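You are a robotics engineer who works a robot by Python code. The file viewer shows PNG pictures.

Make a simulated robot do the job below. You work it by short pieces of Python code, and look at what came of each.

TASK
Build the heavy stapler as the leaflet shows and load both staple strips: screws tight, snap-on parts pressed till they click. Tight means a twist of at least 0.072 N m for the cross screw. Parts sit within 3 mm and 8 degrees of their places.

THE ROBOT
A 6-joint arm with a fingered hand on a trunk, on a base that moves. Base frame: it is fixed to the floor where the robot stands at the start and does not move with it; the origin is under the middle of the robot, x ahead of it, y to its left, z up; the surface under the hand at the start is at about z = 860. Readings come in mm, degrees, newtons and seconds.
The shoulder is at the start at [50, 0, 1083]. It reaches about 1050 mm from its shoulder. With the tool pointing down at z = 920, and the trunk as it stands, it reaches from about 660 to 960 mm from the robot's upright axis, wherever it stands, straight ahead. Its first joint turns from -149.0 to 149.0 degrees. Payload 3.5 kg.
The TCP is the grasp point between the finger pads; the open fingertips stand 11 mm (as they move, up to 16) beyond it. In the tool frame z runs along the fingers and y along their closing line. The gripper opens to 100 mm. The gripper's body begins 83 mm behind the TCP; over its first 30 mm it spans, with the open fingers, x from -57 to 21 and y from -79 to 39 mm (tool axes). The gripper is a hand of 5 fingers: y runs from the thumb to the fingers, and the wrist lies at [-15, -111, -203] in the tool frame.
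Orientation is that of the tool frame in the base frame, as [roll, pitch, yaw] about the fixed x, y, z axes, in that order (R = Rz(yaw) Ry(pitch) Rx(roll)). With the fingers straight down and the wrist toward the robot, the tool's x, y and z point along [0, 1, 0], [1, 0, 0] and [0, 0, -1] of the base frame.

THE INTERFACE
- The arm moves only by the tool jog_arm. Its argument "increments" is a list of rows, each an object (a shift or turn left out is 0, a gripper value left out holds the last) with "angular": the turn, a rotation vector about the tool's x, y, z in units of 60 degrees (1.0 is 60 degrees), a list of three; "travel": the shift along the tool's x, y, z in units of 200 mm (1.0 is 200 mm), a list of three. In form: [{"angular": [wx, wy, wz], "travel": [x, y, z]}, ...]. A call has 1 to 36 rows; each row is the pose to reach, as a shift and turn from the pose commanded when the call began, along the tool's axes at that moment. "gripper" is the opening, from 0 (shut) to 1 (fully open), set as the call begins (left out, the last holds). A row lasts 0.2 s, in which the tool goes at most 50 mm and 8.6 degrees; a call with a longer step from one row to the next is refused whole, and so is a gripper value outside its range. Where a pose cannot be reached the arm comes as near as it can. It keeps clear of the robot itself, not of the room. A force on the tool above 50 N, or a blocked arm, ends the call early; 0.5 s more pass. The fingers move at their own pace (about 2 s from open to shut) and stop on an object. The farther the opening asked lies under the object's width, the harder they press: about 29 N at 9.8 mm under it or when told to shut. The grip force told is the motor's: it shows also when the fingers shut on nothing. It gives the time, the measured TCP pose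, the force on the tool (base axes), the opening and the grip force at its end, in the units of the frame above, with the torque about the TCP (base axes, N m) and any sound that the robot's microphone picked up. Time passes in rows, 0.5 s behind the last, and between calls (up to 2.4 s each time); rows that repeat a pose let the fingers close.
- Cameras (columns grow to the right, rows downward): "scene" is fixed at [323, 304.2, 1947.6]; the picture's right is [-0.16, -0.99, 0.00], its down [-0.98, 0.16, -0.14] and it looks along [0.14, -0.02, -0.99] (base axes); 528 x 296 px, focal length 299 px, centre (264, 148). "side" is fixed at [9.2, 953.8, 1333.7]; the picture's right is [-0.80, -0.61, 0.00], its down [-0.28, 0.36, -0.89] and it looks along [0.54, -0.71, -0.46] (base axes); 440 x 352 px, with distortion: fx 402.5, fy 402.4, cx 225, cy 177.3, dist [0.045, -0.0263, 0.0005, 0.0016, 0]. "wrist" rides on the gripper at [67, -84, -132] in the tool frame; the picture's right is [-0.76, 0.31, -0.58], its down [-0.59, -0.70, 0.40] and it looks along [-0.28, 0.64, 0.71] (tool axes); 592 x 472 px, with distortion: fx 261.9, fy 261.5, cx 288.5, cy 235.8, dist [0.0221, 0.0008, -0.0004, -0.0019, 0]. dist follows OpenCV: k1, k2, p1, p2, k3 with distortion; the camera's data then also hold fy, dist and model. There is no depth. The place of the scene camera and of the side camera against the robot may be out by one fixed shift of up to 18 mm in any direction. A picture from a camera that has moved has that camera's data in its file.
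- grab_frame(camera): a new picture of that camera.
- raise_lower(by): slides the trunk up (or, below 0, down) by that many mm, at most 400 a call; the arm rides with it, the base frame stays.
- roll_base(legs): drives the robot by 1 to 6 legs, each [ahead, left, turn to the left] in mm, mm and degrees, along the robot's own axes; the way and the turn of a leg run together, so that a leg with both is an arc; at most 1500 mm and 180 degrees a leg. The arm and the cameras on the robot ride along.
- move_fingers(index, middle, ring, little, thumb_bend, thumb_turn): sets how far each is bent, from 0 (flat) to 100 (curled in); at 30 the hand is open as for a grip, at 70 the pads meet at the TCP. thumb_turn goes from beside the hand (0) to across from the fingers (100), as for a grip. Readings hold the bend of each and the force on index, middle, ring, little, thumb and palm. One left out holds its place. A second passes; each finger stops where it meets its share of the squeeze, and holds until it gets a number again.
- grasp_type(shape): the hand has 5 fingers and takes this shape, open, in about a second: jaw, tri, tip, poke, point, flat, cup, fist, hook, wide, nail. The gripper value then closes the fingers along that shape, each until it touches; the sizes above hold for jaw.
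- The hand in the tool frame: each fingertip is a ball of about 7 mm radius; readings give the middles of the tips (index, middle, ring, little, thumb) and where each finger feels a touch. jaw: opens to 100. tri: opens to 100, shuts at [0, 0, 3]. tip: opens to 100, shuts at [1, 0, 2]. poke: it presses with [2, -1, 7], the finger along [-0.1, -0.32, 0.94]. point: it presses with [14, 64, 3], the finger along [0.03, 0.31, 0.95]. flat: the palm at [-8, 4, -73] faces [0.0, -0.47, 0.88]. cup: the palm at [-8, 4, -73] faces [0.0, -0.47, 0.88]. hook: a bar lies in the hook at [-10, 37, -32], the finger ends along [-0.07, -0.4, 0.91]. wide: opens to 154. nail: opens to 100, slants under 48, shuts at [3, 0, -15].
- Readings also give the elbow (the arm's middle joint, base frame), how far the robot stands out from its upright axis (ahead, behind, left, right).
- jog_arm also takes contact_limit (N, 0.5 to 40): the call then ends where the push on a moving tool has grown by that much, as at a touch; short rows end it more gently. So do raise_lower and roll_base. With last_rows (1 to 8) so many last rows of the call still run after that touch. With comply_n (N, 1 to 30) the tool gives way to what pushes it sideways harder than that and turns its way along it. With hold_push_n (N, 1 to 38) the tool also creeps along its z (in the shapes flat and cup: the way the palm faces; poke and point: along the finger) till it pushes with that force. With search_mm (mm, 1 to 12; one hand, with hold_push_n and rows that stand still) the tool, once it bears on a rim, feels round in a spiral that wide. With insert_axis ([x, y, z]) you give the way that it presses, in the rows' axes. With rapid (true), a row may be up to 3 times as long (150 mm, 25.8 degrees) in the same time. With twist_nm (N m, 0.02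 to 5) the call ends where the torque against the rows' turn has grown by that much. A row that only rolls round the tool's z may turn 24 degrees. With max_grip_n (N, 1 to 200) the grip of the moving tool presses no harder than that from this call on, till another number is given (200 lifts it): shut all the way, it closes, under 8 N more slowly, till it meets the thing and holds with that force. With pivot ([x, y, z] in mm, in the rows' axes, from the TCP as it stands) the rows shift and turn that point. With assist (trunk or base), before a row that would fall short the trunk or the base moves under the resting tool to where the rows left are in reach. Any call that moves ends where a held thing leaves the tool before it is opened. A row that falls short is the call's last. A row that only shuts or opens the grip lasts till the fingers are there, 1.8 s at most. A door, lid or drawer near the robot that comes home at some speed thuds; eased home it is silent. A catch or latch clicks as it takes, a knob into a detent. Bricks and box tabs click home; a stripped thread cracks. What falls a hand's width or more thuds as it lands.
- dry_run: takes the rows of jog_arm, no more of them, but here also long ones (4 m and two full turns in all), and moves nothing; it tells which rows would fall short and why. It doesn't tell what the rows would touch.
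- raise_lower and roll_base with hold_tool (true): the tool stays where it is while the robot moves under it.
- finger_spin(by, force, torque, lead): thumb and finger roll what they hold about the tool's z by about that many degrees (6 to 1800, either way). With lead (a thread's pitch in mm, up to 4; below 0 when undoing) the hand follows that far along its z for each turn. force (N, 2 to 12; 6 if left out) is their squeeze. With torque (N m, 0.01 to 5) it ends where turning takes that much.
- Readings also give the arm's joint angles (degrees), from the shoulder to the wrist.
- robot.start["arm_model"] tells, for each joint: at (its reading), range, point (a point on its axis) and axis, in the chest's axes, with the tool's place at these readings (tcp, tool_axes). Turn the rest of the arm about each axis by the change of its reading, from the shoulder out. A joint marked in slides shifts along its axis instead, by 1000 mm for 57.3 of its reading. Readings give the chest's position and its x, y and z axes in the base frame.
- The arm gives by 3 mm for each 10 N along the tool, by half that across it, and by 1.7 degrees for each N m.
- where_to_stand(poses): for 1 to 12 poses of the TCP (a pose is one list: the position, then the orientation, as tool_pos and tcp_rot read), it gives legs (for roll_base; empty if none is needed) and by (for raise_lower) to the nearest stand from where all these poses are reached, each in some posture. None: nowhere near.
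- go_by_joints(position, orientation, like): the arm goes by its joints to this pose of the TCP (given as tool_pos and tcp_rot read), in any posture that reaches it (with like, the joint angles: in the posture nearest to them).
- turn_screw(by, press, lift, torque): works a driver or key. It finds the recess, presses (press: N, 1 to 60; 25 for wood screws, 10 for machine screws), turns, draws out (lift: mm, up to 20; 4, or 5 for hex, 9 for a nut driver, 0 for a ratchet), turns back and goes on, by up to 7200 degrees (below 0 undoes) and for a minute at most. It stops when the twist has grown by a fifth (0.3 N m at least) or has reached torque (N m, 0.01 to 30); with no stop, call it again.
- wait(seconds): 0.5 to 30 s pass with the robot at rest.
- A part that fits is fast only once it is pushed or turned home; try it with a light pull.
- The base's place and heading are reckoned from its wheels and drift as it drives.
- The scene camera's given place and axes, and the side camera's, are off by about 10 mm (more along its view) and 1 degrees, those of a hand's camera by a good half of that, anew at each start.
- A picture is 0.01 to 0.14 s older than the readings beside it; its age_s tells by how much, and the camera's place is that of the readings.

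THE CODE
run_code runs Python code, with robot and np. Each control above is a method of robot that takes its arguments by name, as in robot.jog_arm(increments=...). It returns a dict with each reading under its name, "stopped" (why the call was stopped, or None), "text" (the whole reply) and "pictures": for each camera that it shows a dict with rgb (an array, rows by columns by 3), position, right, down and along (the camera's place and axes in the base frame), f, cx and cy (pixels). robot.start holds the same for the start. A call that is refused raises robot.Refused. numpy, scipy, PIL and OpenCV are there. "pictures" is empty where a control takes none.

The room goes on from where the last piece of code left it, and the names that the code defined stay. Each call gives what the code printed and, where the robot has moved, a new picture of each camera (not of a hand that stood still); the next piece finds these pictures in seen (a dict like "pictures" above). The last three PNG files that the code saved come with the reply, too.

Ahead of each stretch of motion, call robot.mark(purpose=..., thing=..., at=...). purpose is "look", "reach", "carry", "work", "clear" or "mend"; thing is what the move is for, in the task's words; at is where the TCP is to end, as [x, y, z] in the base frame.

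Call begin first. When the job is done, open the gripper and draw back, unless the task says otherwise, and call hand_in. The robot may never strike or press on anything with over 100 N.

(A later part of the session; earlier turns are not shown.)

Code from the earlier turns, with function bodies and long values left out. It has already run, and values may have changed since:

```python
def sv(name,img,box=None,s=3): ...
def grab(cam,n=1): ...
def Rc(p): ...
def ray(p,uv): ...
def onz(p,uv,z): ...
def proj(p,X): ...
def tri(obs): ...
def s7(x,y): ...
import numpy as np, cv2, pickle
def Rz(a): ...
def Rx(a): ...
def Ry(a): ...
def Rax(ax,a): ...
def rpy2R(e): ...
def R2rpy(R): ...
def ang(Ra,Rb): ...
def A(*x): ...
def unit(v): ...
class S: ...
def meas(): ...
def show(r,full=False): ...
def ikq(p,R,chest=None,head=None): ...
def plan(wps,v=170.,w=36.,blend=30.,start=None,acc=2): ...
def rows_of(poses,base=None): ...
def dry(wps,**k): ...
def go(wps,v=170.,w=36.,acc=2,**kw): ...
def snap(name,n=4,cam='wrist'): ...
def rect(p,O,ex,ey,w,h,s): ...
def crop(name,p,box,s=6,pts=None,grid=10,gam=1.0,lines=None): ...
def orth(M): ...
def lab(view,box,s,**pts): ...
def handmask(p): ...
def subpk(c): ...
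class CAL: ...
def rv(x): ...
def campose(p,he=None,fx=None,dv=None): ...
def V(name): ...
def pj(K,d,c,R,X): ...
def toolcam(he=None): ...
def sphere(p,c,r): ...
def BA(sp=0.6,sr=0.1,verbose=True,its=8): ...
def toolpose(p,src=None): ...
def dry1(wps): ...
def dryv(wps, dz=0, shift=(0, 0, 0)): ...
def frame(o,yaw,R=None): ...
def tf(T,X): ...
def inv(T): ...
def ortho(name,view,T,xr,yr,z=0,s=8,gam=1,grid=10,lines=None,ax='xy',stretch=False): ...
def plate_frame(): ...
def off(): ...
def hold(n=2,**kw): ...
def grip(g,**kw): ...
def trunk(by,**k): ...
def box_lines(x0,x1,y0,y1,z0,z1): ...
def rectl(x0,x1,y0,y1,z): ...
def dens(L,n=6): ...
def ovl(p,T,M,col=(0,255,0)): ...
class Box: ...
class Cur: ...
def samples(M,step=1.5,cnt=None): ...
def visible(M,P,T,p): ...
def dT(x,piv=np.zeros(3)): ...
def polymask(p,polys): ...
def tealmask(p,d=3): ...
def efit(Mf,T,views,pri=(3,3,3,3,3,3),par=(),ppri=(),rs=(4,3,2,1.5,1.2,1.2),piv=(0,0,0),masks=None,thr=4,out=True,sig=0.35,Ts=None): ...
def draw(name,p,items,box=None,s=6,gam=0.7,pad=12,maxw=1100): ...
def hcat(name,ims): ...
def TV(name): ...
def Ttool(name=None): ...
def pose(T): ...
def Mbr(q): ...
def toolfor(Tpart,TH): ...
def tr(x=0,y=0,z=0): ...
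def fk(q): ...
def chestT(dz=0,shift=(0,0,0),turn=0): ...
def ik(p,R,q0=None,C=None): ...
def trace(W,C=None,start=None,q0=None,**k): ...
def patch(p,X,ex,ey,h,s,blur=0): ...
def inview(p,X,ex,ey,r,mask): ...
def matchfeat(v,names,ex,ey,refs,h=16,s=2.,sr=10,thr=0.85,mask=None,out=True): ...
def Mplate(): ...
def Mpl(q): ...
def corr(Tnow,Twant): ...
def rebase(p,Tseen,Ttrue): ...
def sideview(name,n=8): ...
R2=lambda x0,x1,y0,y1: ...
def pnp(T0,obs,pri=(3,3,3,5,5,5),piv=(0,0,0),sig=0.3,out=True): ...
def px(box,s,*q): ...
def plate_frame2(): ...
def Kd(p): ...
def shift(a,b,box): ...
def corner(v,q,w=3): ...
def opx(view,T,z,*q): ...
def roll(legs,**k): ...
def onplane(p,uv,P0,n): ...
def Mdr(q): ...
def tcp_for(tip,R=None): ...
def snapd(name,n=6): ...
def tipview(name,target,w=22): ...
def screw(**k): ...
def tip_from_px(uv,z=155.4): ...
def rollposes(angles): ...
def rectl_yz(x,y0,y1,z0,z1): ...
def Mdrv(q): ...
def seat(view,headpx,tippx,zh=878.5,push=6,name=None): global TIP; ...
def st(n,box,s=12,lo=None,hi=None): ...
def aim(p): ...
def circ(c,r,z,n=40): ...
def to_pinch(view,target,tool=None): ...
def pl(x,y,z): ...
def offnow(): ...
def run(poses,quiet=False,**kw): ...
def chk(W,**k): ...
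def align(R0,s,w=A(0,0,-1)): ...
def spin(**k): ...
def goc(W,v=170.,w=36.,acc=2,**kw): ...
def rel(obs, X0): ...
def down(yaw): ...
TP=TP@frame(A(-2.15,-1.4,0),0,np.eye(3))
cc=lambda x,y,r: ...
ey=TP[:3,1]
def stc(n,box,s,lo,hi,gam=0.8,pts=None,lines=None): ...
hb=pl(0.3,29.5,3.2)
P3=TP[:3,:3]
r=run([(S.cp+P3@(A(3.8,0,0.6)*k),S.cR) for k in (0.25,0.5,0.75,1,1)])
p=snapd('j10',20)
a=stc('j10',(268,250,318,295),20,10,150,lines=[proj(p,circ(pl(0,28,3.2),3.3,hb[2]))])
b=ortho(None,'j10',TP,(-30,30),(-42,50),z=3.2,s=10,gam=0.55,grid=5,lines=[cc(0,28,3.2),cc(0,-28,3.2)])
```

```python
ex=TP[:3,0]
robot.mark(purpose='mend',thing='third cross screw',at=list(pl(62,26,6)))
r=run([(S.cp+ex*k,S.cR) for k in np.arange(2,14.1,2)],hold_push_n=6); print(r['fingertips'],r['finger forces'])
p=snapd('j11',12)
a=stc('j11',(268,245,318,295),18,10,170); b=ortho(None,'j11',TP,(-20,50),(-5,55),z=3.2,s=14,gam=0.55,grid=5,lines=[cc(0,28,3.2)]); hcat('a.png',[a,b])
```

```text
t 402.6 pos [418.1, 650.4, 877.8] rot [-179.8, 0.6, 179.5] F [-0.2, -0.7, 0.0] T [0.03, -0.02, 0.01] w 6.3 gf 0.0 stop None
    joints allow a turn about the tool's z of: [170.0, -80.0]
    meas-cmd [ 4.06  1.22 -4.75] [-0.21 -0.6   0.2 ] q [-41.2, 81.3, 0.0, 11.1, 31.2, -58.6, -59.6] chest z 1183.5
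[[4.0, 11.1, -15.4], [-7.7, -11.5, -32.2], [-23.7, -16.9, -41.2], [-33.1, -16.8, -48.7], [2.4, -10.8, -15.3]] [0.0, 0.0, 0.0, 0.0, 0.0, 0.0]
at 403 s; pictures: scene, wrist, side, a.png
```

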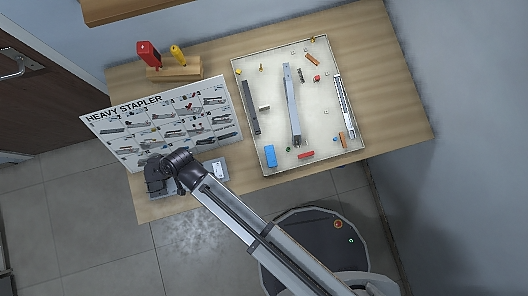

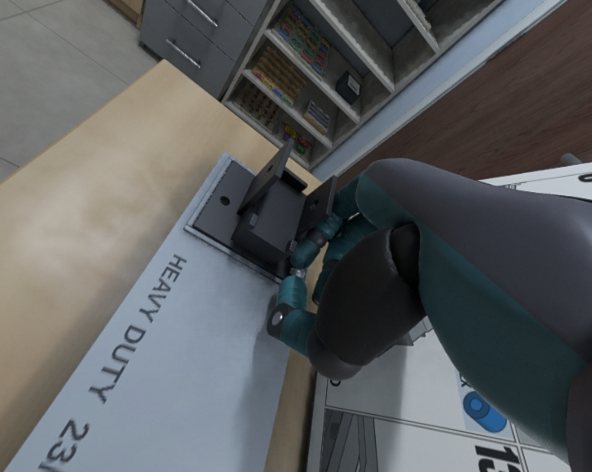

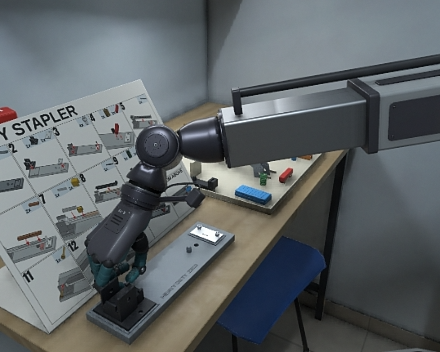

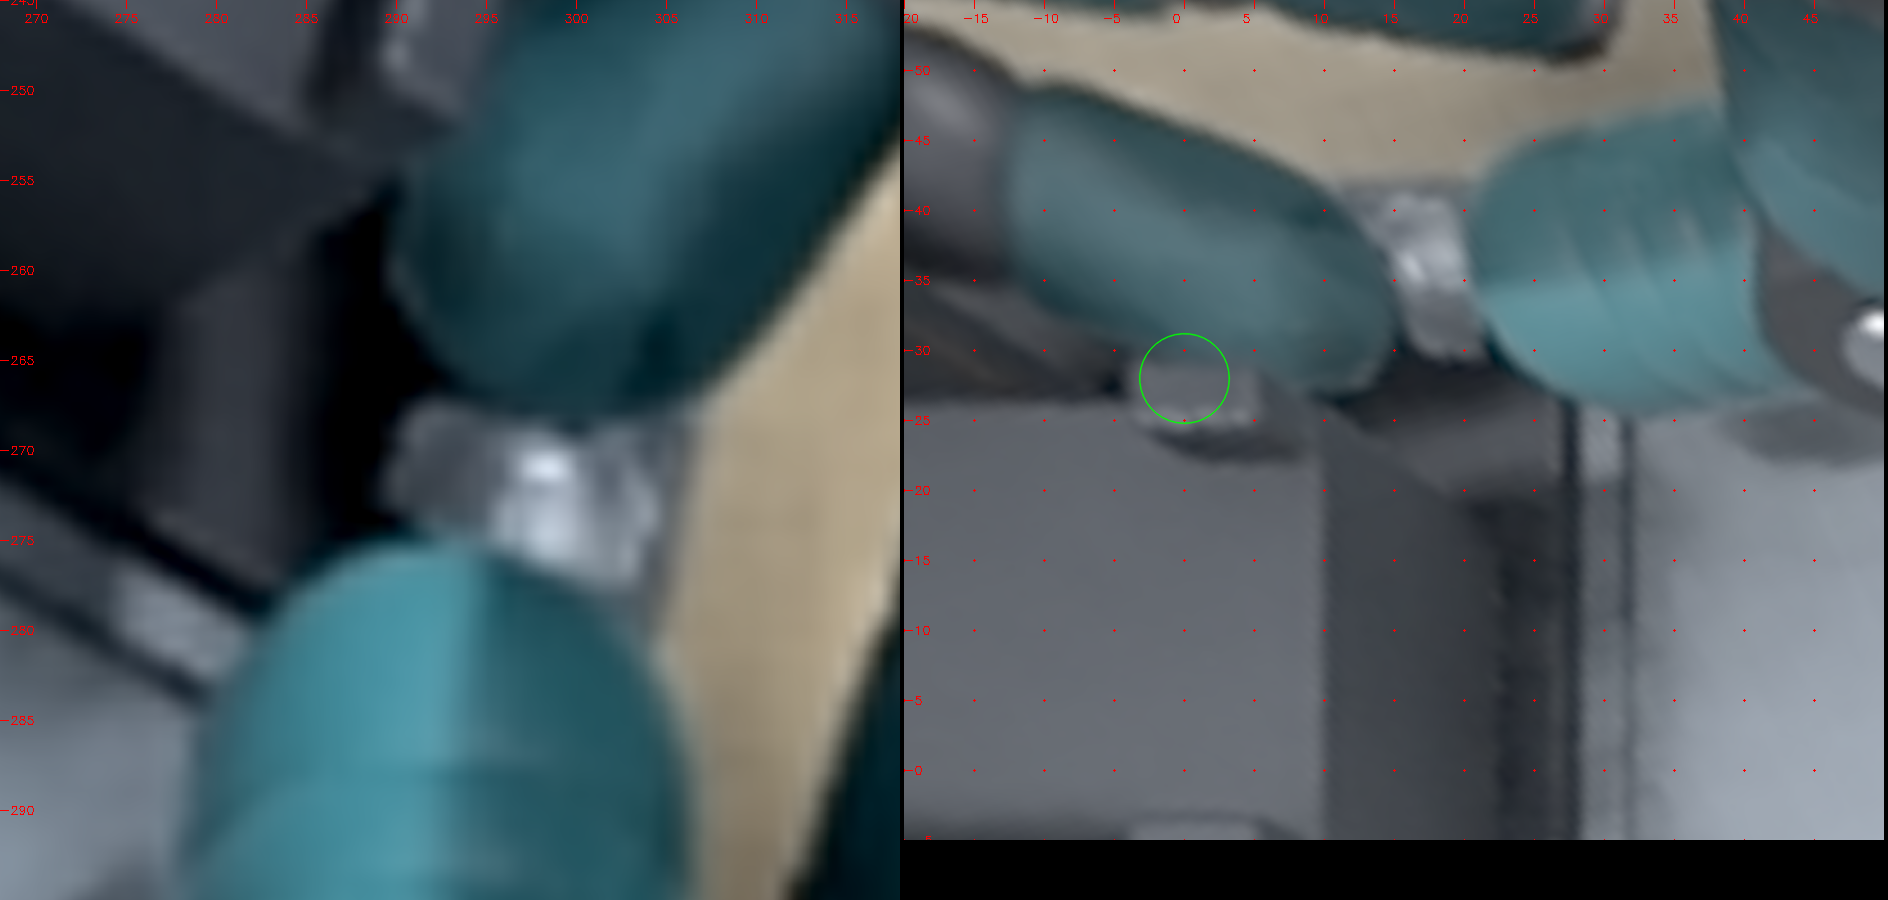

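```python
p=snapd('j12',30)
a=stc('j12',(280,255,314,287),28,10,220,gam=0.9)
q=snap('j12s',24,'side'); q['fixed']='side'; u=proj(V('j12s'),pl(22,33,8)); b=crop(None,q,(u[0]-20,u[1]-22,u[0]+20,u[1]+18),22,gam=0.55,pts=[u]); hcat('a.png',[a,b])
print(tf(inv(TP),tf(Ttool('j12'),np.array(S.last['fingertips']))))
```

```text
[[15.87 27.54 16.72]
 [39.46 36.7  33.73]
 [46.42 51.97 42.93]
 [47.24 61.25 50.53]
 [37.82 26.9  16.72]]
at 403 s; pictures: a.png
```

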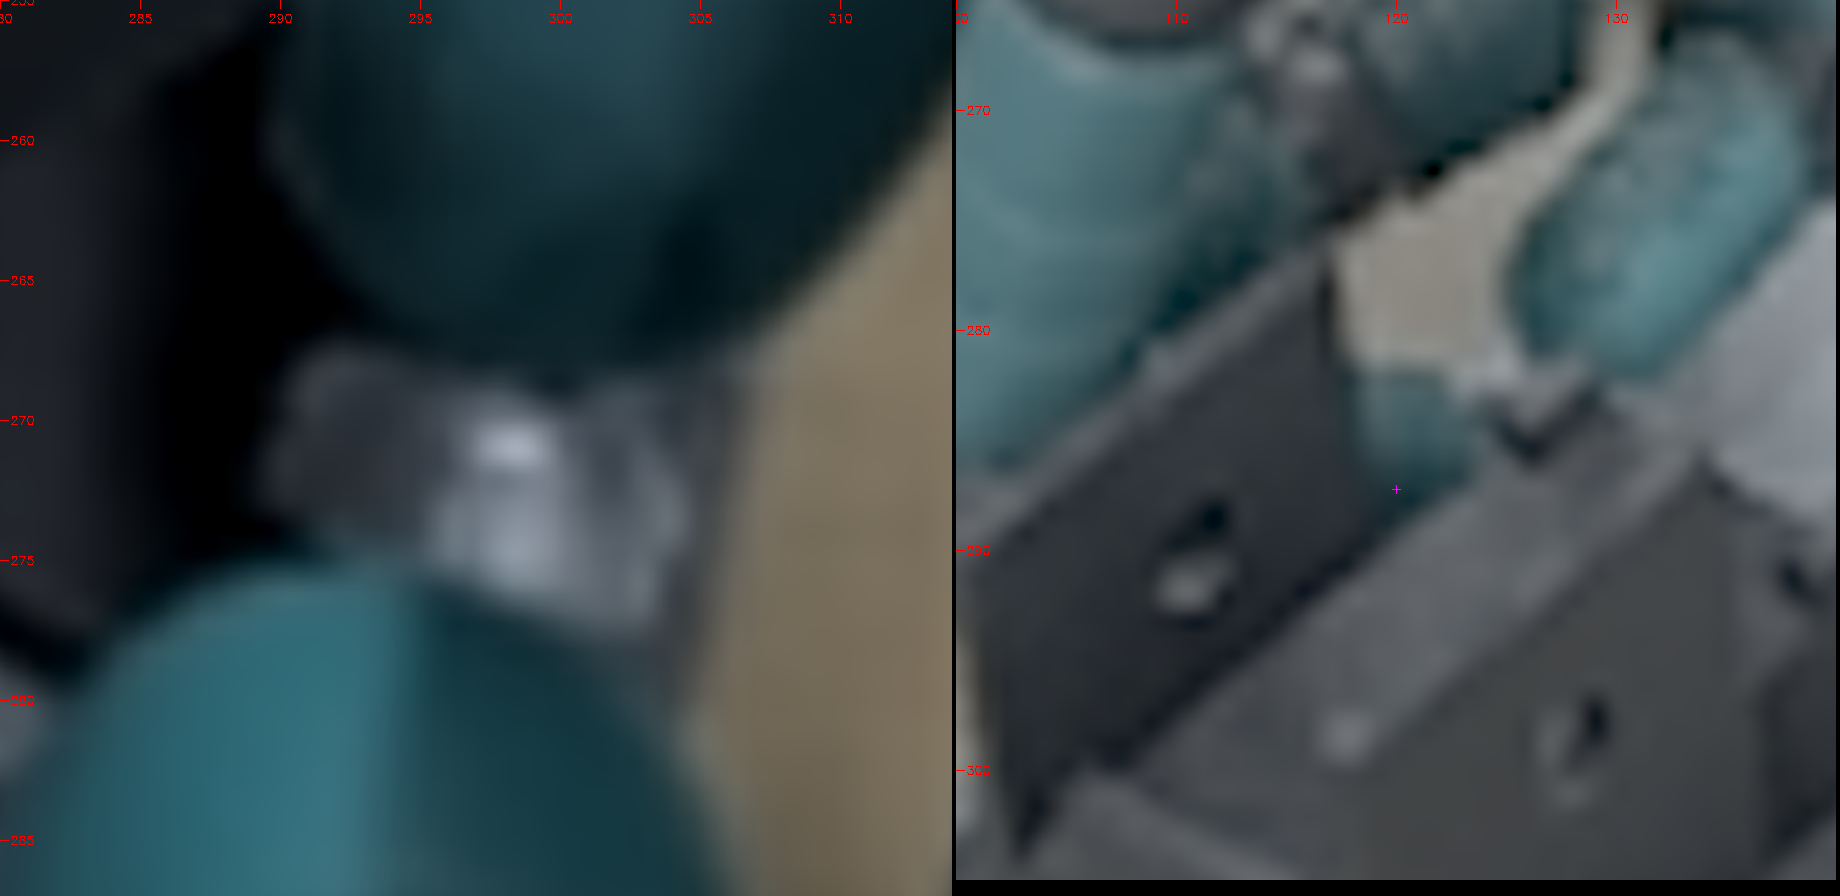

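```python
vs=V('j12s'); Tt=Ttool('j12'); tp2=tf(Tt,np.array(S.last['fingertips'])[[0,4]]); print(proj(vs,tp2))
print('cheek top front corners',proj(vs,pl(3.7,17.2,46.8)),proj(vs,pl(3.7,-17.2,46.8)))
for z in (4,6,8,10,12,14,16):
    X=onz(p,(299.8,272.3),876.37+z); print(z,np.round(tf(inv(TP),X),1),proj(vs,X))
for z in (3.5,5,7,9): print('tip',z,np.round(tf(inv(TP),onz(p,(290.5,270.5),876.37+z)),1))
```

```text
[[119.11 286.62]
 [129.41 278.52]]
cheek top front corners [115.99 278.67] [133.21 287.32]
4 [17.1 36.8  4. ] [116.32 290.1 ]
6 [18.5 35.5  6. ] [117.39 288.91]
8 [19.9 34.3  8. ] [118.47 287.71]
10 [21.3 33.  10. ] [119.54 286.51]
12 [22.7 31.8 12. ] [120.62 285.31]
14 [24.1 30.5 14. ] [121.7  284.11]
16 [25.5 29.3 16. ] [122.78 282.91]
tip 3.5 [19.4 30.   3.5]
tip 5 [20.4 29.1  5. ]
tip 7 [21.7 28.   7. ]
tip 9 [23.1 26.8  9. ]
at 403 s; pictures: none, as the robot has not moved
```

```python
r=run([(S.cp+1.3*ey,S.cR)]*8,gripper=0,max_grip_n=3); print(r['fingertips'],r['finger forces'])
p=snapd('j13',20)
a=stc('j13',(275,255,314,292),24,10,220,gam=0.9)
q=snap('j13s',24,'side'); q['fixed']='side'; b=crop(None,q,(u[0]-20,u[1]-22,u[0]+20,u[1]+18),22,gam=0.55); hcat('a.png',[a,b])
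```

```text
t 404.3 pos [417.6, 651.4, 876.5] rot [-179.8, 0.6, 179.5] F [0.5, 0.0, -0.7] T [0.01, -0.02, -0.01] w 0.2 gf 3.4 stop None
    mean force: [-0.03, -0.18, 0.13] | joints allow a turn about the tool's z of: [170.0, -80.0]
    meas-cmd [ 2.27  2.1  -6.05] [-0.21 -0.6   0.2 ] q [-41.1, 81.3, 0.0, 11.2, 31.2, -58.6, -59.6] chest z 1183.5
[[4.8, 5.0, -17.2], [-7.8, -14.1, -39.1], [-23.0, -17.7, -47.7], [-32.2, -17.1, -55.0], [2.6, -8.3, -16.5]] [0.0, 0.1, 0.0, 0.0, 0.1, 0.0]
at 404 s; pictures: scene, wrist, side, a.png
```

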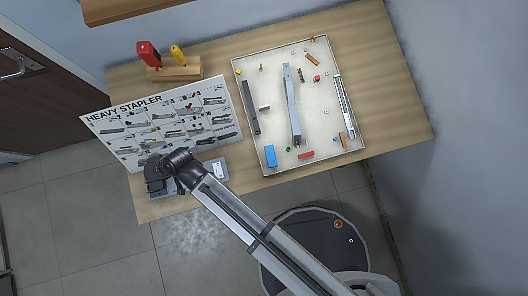

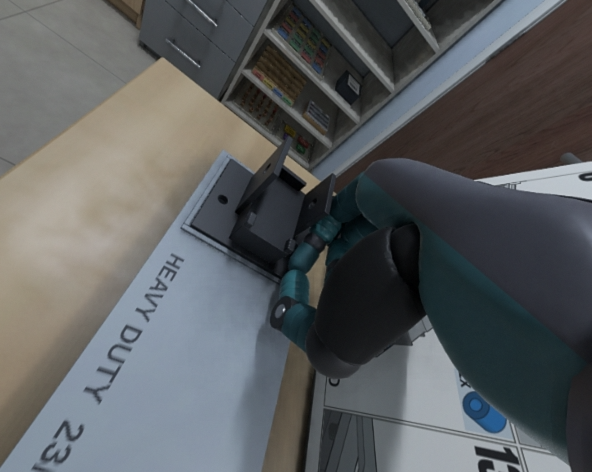

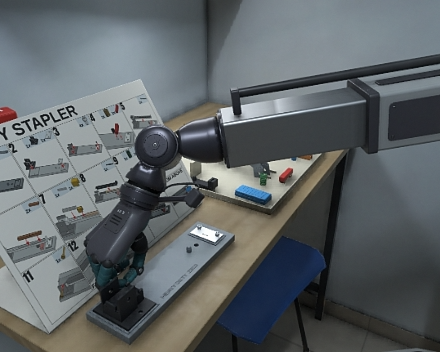

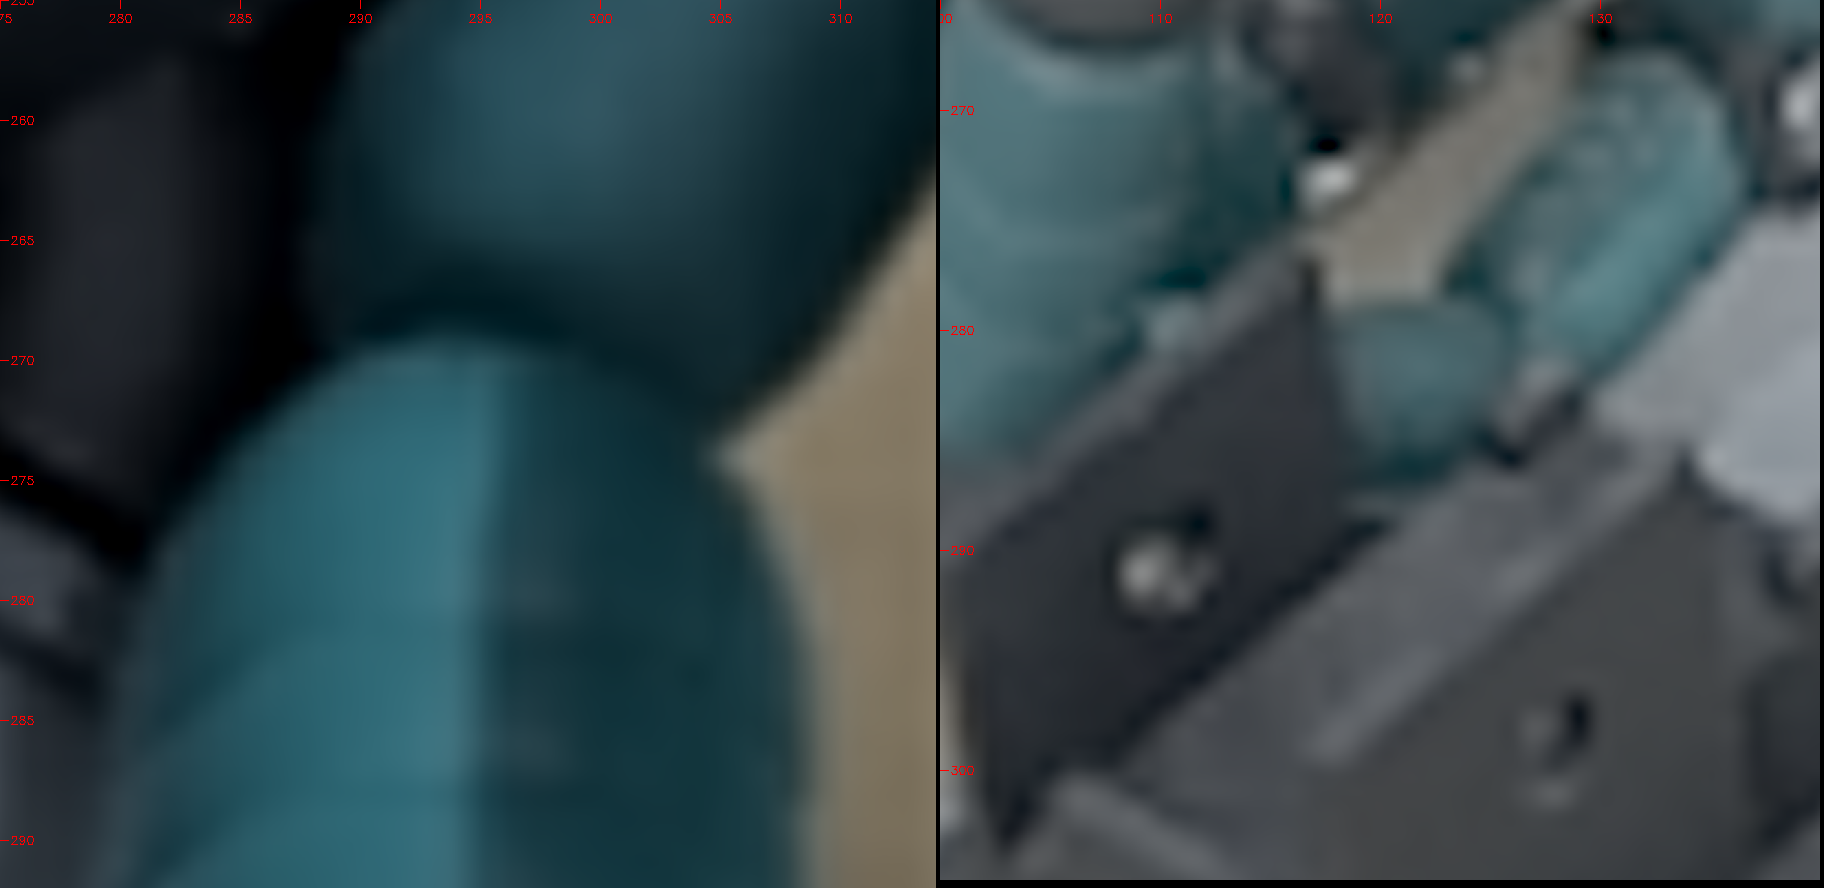

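```python
OFF=A(4.3,1.3,-5.0)
r=goc([(S.cp+A(0,0,14),None,40),(S.cp+A(0,0,30)+14*ey+6*ex,None,70)],gripper=0.3,max_grip_n=200)
p=snapd('j14',16)
a=ortho(None,'j14',TP,(-20,60),(5,85),z=3.2,s=12,gam=0.6,grid=5,lines=[cc(0,28,3.2)]); hcat('a.png',[a])
```

```text
t 405.8 pos [433.1, 647.3, 908.6] rot [-179.8, 0.6, 179.5] F [-0.5, 0.0, 0.6] T [-0.01, 0.0, 0.02] w 30.3 gf 0.1 stop None
    joints allow a turn about the tool's z of: [170.0, -70.0]
    meas-cmd [ 3.27  2.68 -3.95] [-0.21 -0.6   0.2 ] q [-40.0, 84.0, 0.0, 11.4, 30.8, -61.5, -59.1] chest z 1183.5
at 406 s; pictures: scene, wrist, side, a.png
```

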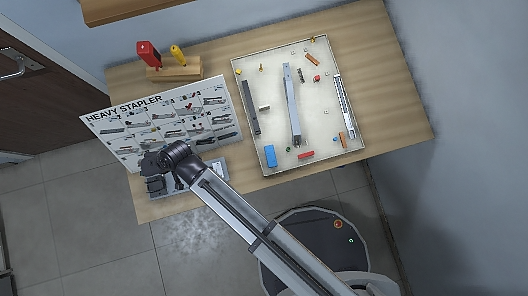

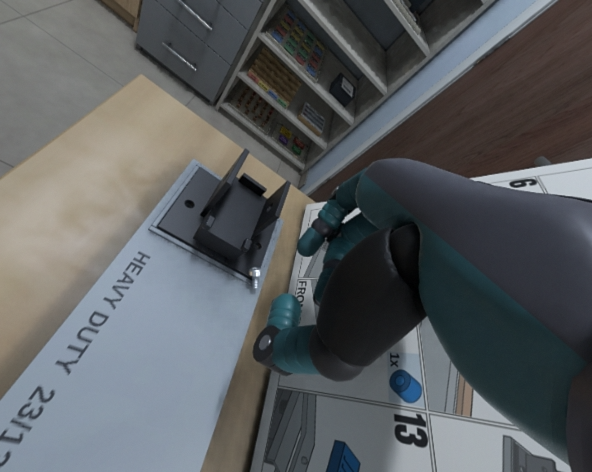

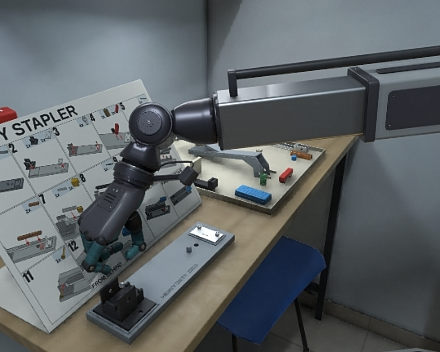

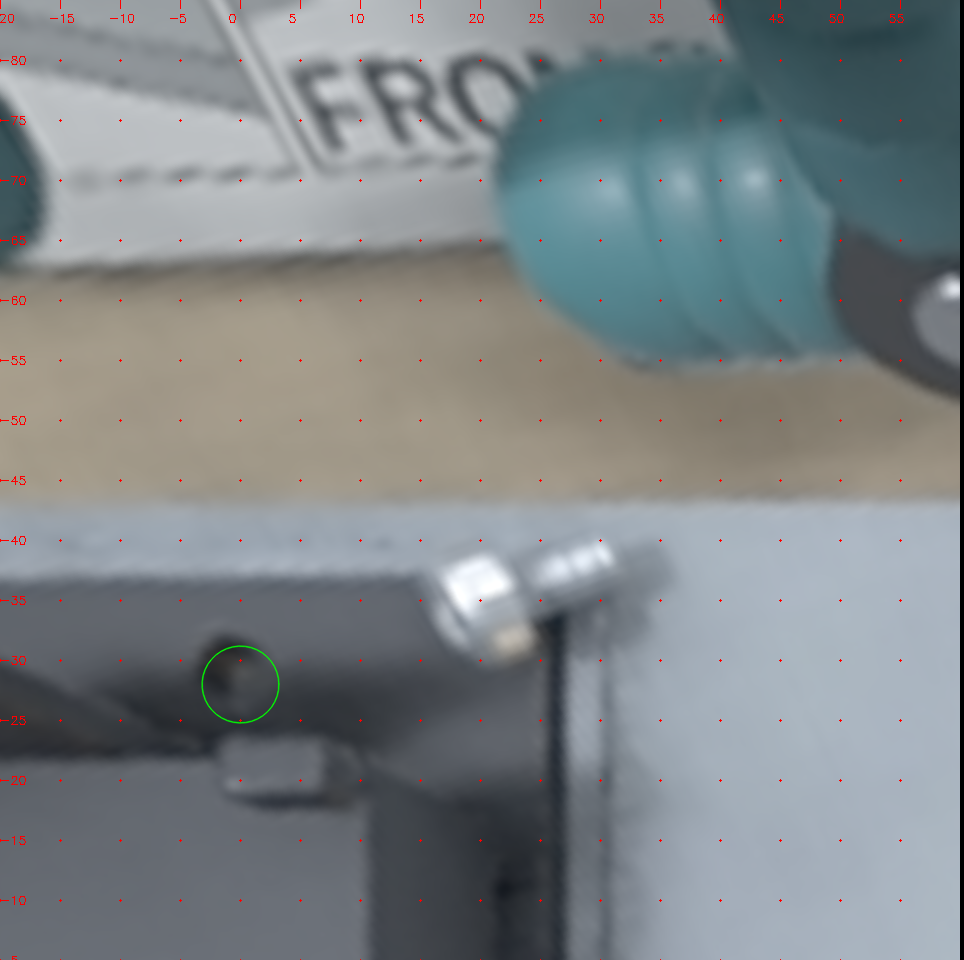

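```python
hc=onz(p,proj(p,pl(20.3,34.3,3.2)),876.37+7.5); print(tf(inv(TP),hc))
R3=down(38); NPL=A(3.2,-1.2,-6.6)
W=[(aim(hc+A(0,0,22)-R3@NPL),R3),(aim(hc+A(0,0,10)-R3@NPL),None,50)]
r=goc(W,v=60,gripper=0.19)
p=snapd('k1',16)
a=crop(None,p,(245,250,325,320),13,grid=5,gam=0.7,pts=[proj(p,hc)]); hcat('a.png',[a])
```

```text
[22.72 32.62  7.5 ]
t 408.3 pos [421.0, 655.3, 887.4] rot [179.6, 0.5, 128.3] F [0.6, 0.7, 0.2] T [0.02, 0.0, 0.02] w 19.4 gf 0.0 stop None
    joints allow a turn about the tool's z of: [120.0, -120.0]
    meas-cmd [ 3.2   3.28 -4.87] [-0.15 -0.62  0.3 ] q [-48.7, 81.5, 0.0, 8.8, -9.3, -45.0, 14.9] chest z 1183.5
at 408 s; pictures: scene, wrist, side, a.png
```

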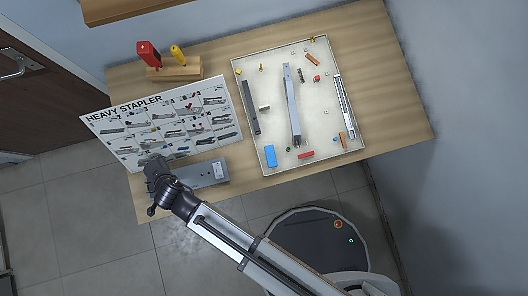

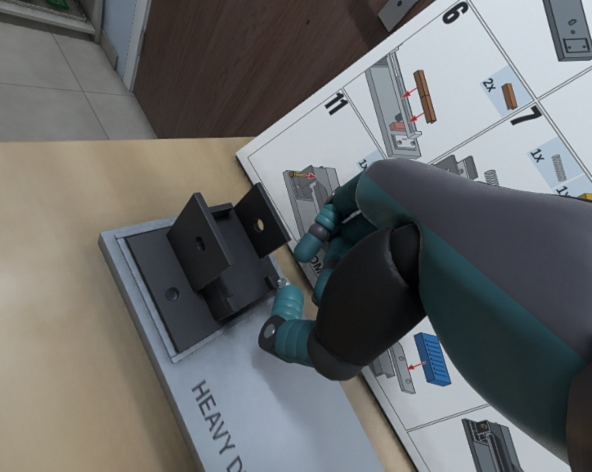

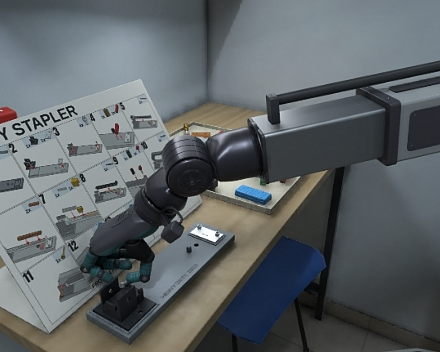

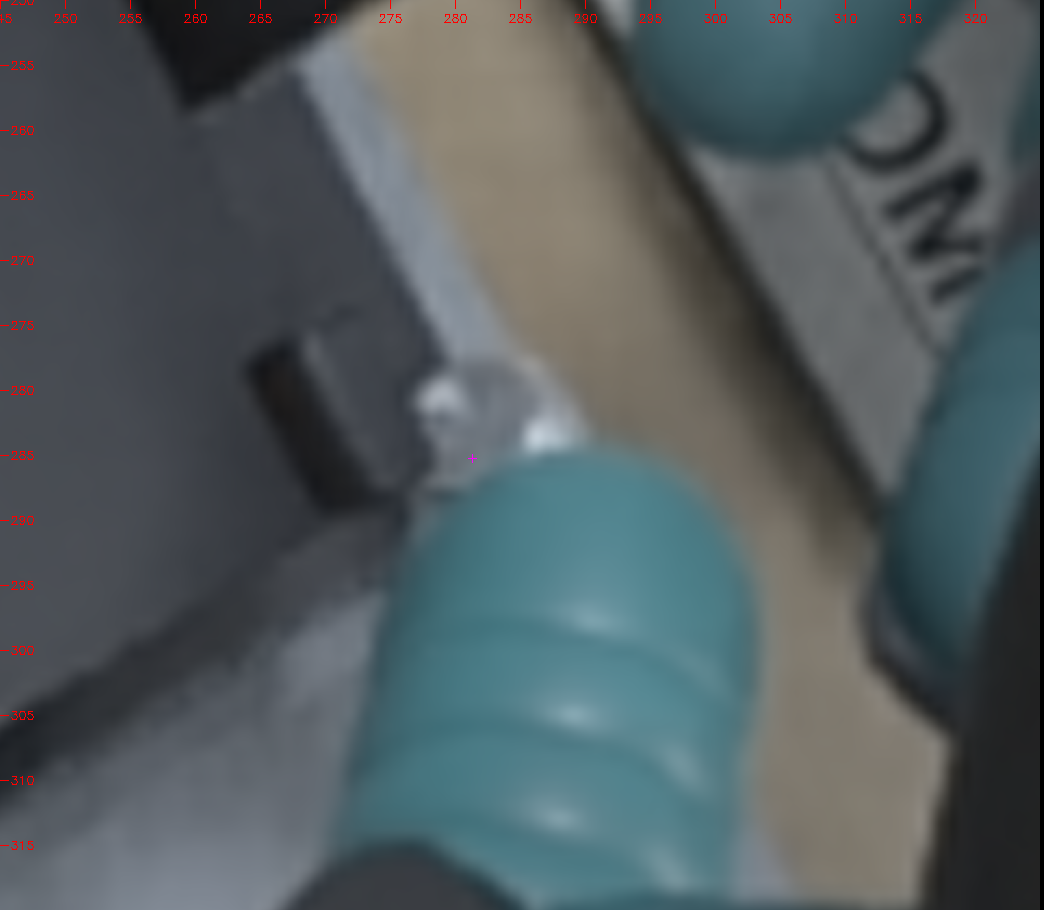

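```python
hc=onz(p,(282.6,284.6),876.37+7.5); d=hc+A(0,0,-2.4)-tf(Ttool('k1'),NPL); print(d)
r=goc([(S.cp+d,None)],v=25,acc=1,contact_limit=2)
r=run([(S.cp,S.cR)]*13,gripper=0,max_grip_n=4); print(r['fingertips'],r['finger forces'])
p=snapd('k2',12)
a=crop(None,p,(255,245,335,315),13,grid=5,gam=0.7); hcat('a.png',[a])
```

```text
[  2.68  -1.91 -12.74]
t 409.5 pos [422.5, 652.4, 873.7] rot [179.6, 0.4, 128.4] F [0.4, -0.2, -0.3] T [0.01, 0.02, 0.01] w 19.4 gf 0.1 stop None
    joints allow a turn about the tool's z of: [120.0, -120.0]
    meas-cmd [ 2.01  2.29 -5.83] [-0.07 -0.56  0.4 ] q [-48.5, 80.4, 0.0, 9.0, -9.3, -43.9, 14.7] chest z 1183.5
t 413.1 pos [422.3, 652.6, 875.5] rot [179.6, 0.4, 128.4] F [-1.0, 1.3, 1.7] T [-0.02, 0.0, 0.0] w 0.0 gf 2.8 stop None
    mean force: [-0.36, 0.09, 0.89] | touch: [[4.1, 3.2, -13.7], -, -, -, [2.6, -5.6, -10.2]] | joints allow a turn about the tool's z of: [120.0, -120.0]
    meas-cmd [ 1.81  2.49 -4.03] [-0.07 -0.56  0.4 ] q [-48.5, 80.5, 0.0, 9.0, -9.3, -43.9, 14.7] chest z 1183.5
[[4.5, 6.6, -15.1], [-7.5, -14.2, -41.0], [-23.0, -19.3, -48.7], [-32.2, -17.3, -56.2], [1.8, -10.3, -14.3]] [3.8, 0.0, 0.0, 0.0, 3.7, 0.0]
at 413 s; pictures: scene, wrist, side, a.png
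```

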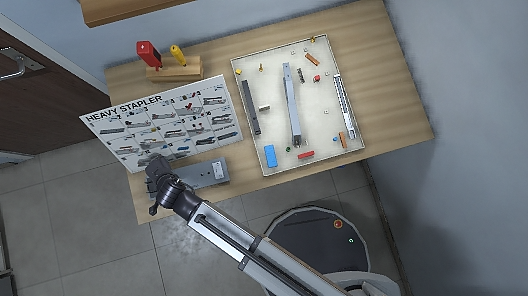

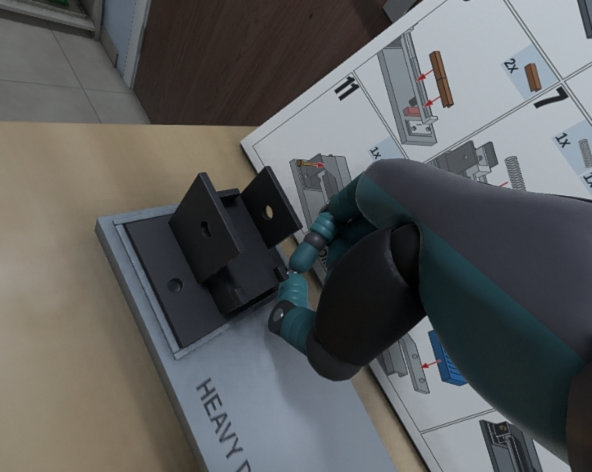

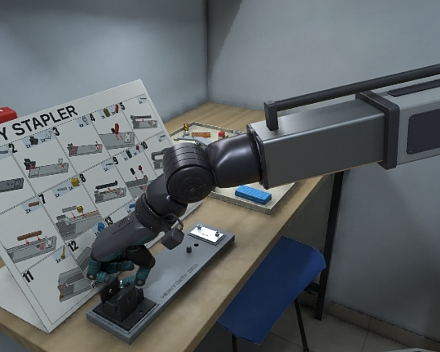

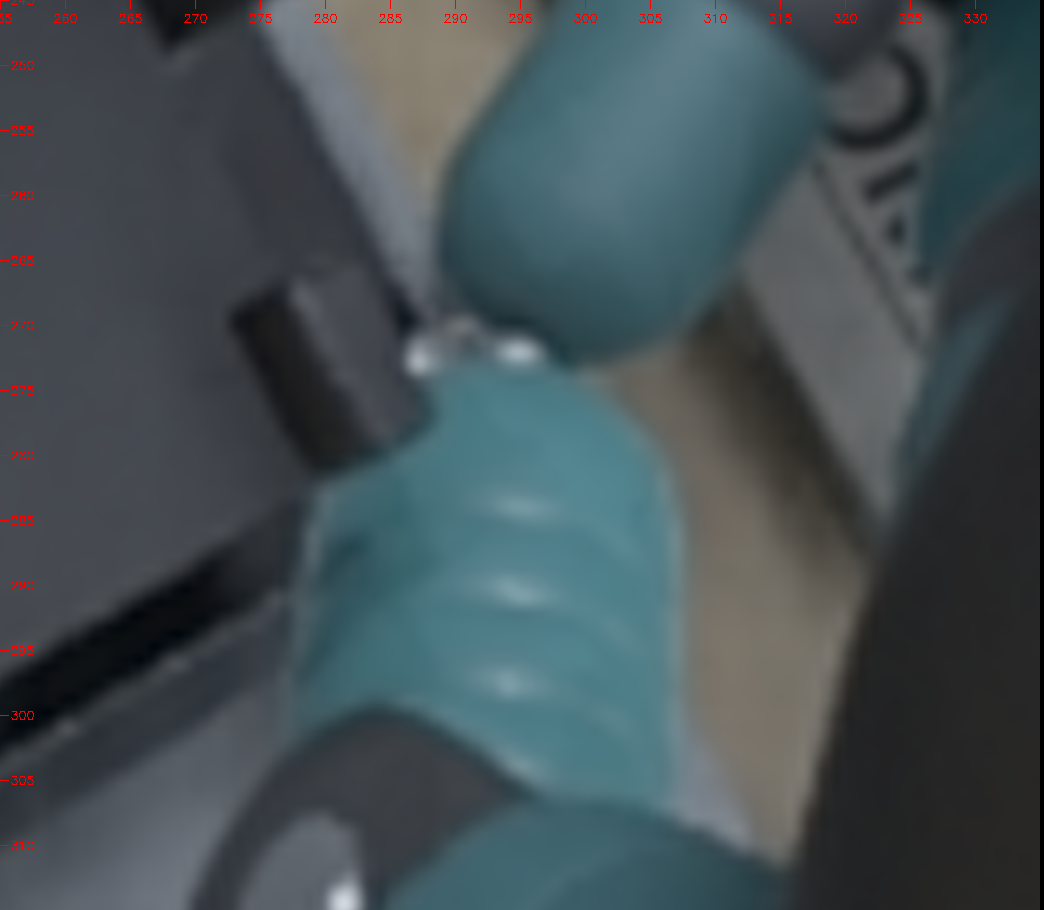

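```python
OFF=A(3.5,2.3,-5.0); R4=down(-75); sp=pl(95,2,0)
W=[(S.cp+A(0,0,8)+1*ex,None,30),(aim(pl(45,25,24)-down(25)@NPL),down(25)),(aim(pl(85,6,18)-down(-40)@NPL),down(-40)),(aim(pl(95,2,12)-R4@NPL),R4),(aim(pl(95,2,4.3)-R4@NPL),None,30)]
trace(W,w=42)
r=goc(W,v=100,w=42,max_grip_n=2.5); print(r['fingertips'],r['finger forces'],tf(inv(TP),tf(Ttool(),NPL)))
p=snapd('k3',8)
a=crop(None,p,(255,245,335,315),13,grid=5,gam=0.7); hcat('a.png',[a])
```

```text
n 19 min [ -55.7   81.     0.     7.6  -37.3 -105.4   15. ] max [-48.5  82.5   0.   13.8  -9.  -44.8 127.3] end [ -54.1   82.     0.    13.8  -28.8 -105.3  127.3] bad []
t 417.1 pos [392.6, 578.2, 874.4] rot [179.7, -0.7, 15.1] F [0.7, -0.5, 0.8] T [-0.02, -0.02, 0.0] w 0.0 gf 2.5 stop None
    touch: [[4.1, 3.3, -13.3], -, -, -, [3.3, -5.1, -9.1]] | joints allow a turn about the tool's z of: [30.0, -270.0]
    meas-cmd [ 3.49  2.19 -4.67] [-0.11 -0.75  0.1 ] q [-54.1, 81.6, 0.0, 13.9, -29.3, -104.6, 127.7] chest z 1183.5
[[4.5, 6.6, -15.1], [-8.5, -14.3, -40.0], [-23.2, -18.4, -48.0], [-32.9, -17.3, -54.7], [1.8, -10.3, -14.3]] [3.0, 0.0, 0.1, 0.0, 3.0, 0.1] [95.18  0.68  4.66]
at 417 s; pictures: scene, wrist, side, a.png
```

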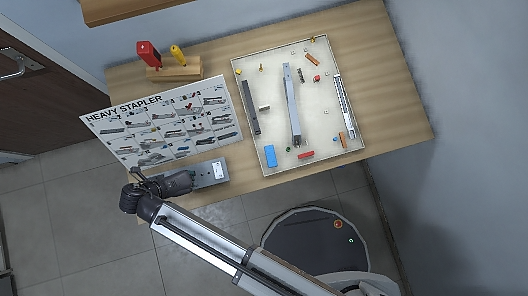

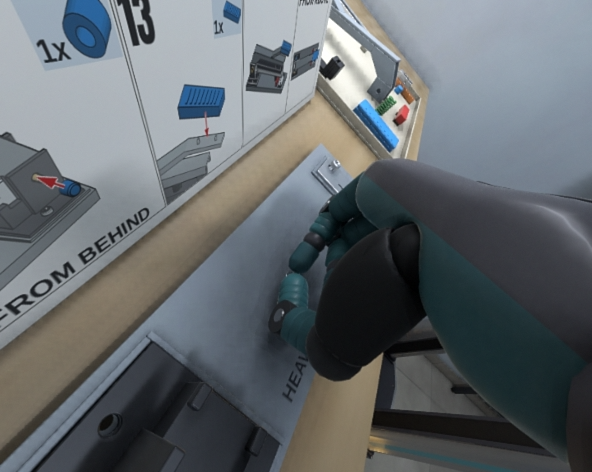

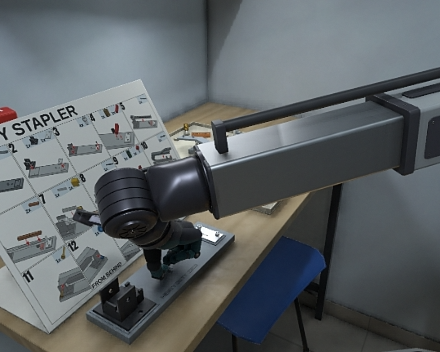

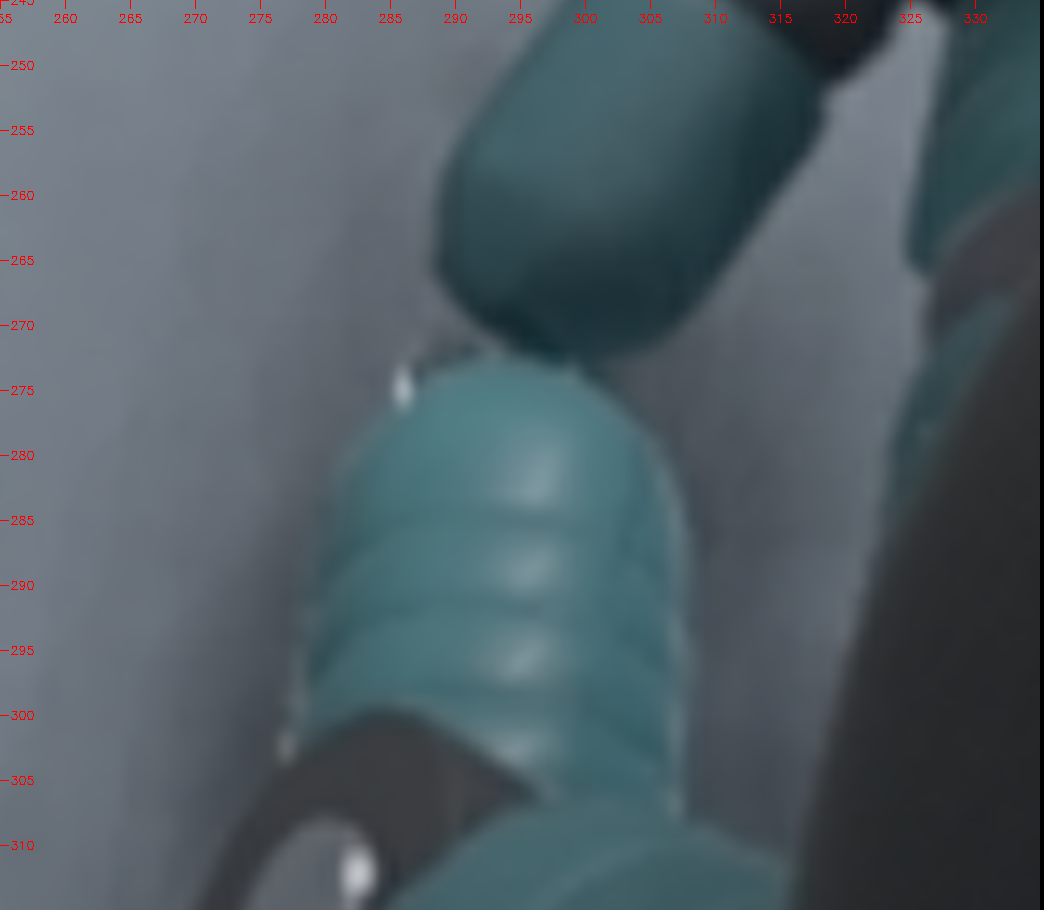

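```python
r=run([(S.cp+A(0,0,-k),S.cR) for k in (1,2,3)],contact_limit=1.3)
r=run([(S.cp,S.cR)]*3,gripper=0.2,max_grip_n=200)
c0=pl(95,2,0)
W=[(S.cp+A(0,0,16),None,60),(aim(c0+A(0,0,32)-down(-35)@NPL),down(-35)),(aim(c0+A(0,0,34)-down(30)@NPL),down(30))]
r=goc(W,v=100,w=42)
p=snapd('k4',12)
a=ortho(None,'k4',TP,(65,125),(-30,30),z=3.2,s=15,gam=0.7,grid=5); hcat('a.png',[a])
```

```text
t 418.0 pos [392.9, 578.7, 871.9] rot [179.9, -0.8, 15.3] F [0.0, 0.0, 0.2] T [-0.02, 0.01, 0.02] w 0.0 gf 2.9 stop None
    touch: [[3.7, 2.8, -12.7], -, -, -, [3.1, -4.9, -9.4]] | joints allow a turn about the tool's z of: [30.0, -270.0]
    meas-cmd [ 3.79  2.69 -4.17] [ 0.11 -0.8   0.3 ] q [-54.1, 81.4, 0.0, 13.9, -29.3, -104.3, 127.7] chest z 1183.5
t 419.8 pos [392.8, 578.7, 871.9] rot [179.9, -0.8, 15.3] F [0.4, -1.0, -0.5] T [-0.02, 0.01, 0.02] w 19.9 gf 0.1 stop None
    mean force: [0.01, -0.08, -0.09] | joints allow a turn about the tool's z of: [30.0, -270.0]
    meas-cmd [ 3.69  2.69 -4.17] [ 0.11 -0.8   0.3 ] q [-54.1, 81.4, 0.0, 13.9, -29.3, -104.3, 127.7] chest z 1183.5
t 423.6 pos [396.6, 577.3, 903.2] rot [179.4, 0.5, 120.2] F [-0.2, 0.7, 0.3] T [-0.03, 0.0, -0.02] w 19.9 gf 0.0 stop None
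    joints allow a turn about the tool's z of: [120.0, -160.0]
    meas-cmd [ 2.07  1.47 -5.57] [-0.13 -0.77  0.2 ] q [-47.1, 82.1, 0.0, 4.7, -14.6, -46.7, 23.5] chest z 1183.5
at 424 s; pictures: scene, wrist, side, a.png
```

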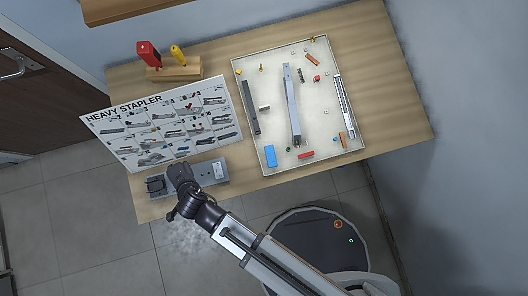

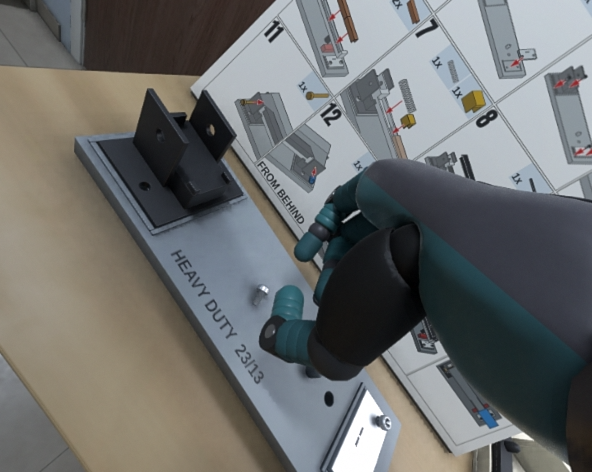

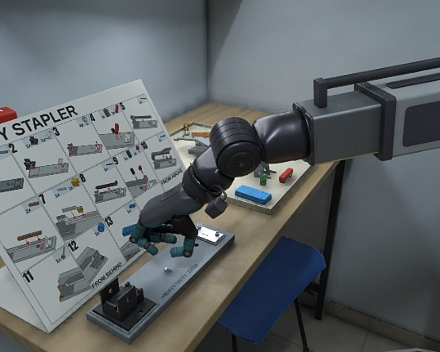

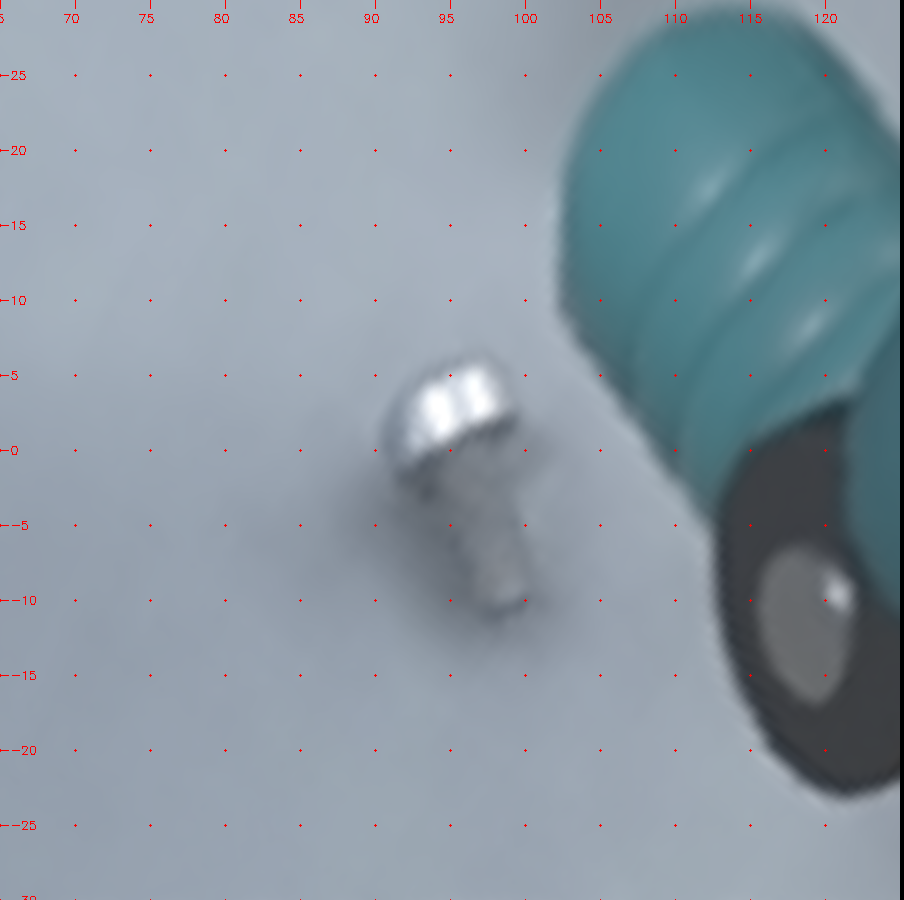

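```python
hc=pl(95.1,0.5,4.3); Rp=down(112)@Ry(12); axh=unit(TP[:3,:3]@A(3.4,-10.4,0))
BALL=A(3.0,-1.4,-14.8)
def lyingpose(hc,axh,Rp,zfloor): 
    b=hc-0.6*axh; t=b-Rp@BALL; t[2]=zfloor+0.3-(Rp@A(-1.9,0,-6.9))[2]; return t
pg=lyingpose(hc,axh,Rp,876.37); print(pg)
W=[(aim(pg+A(0,0,28)),down(75)@Ry(4)),(aim(pg+A(0,0,12)),Rp)]
r=goc(W,v=80,w=42)
p=snapd('k5',12)
a=crop(None,p,(245,245,325,315),13,grid=5,gam=0.7,pts=[proj(p,hc),proj(p,pl(98.5,-9.9,2.2))]); hcat('a.png',[a])
```

```text
[395.   581.75 870.32]
t 426.4 pos [394.2, 581.3, 882.5] rot [-179.7, -11.4, -157.6] F [0.2, -0.2, -0.1] T [-0.01, -0.01, -0.01] w 19.9 gf 0.0 stop None
    joints allow a turn about the tool's z of: [190.0, 0.0]
    meas-cmd [ 3.9   2.05 -4.82] [-0.05 -0.67  0.46] q [-35.4, 81.4, 0.0, 12.2, 38.6, -84.2, -78.1] chest z 1183.5
at 426 s; pictures: scene, wrist, side, a.png
```

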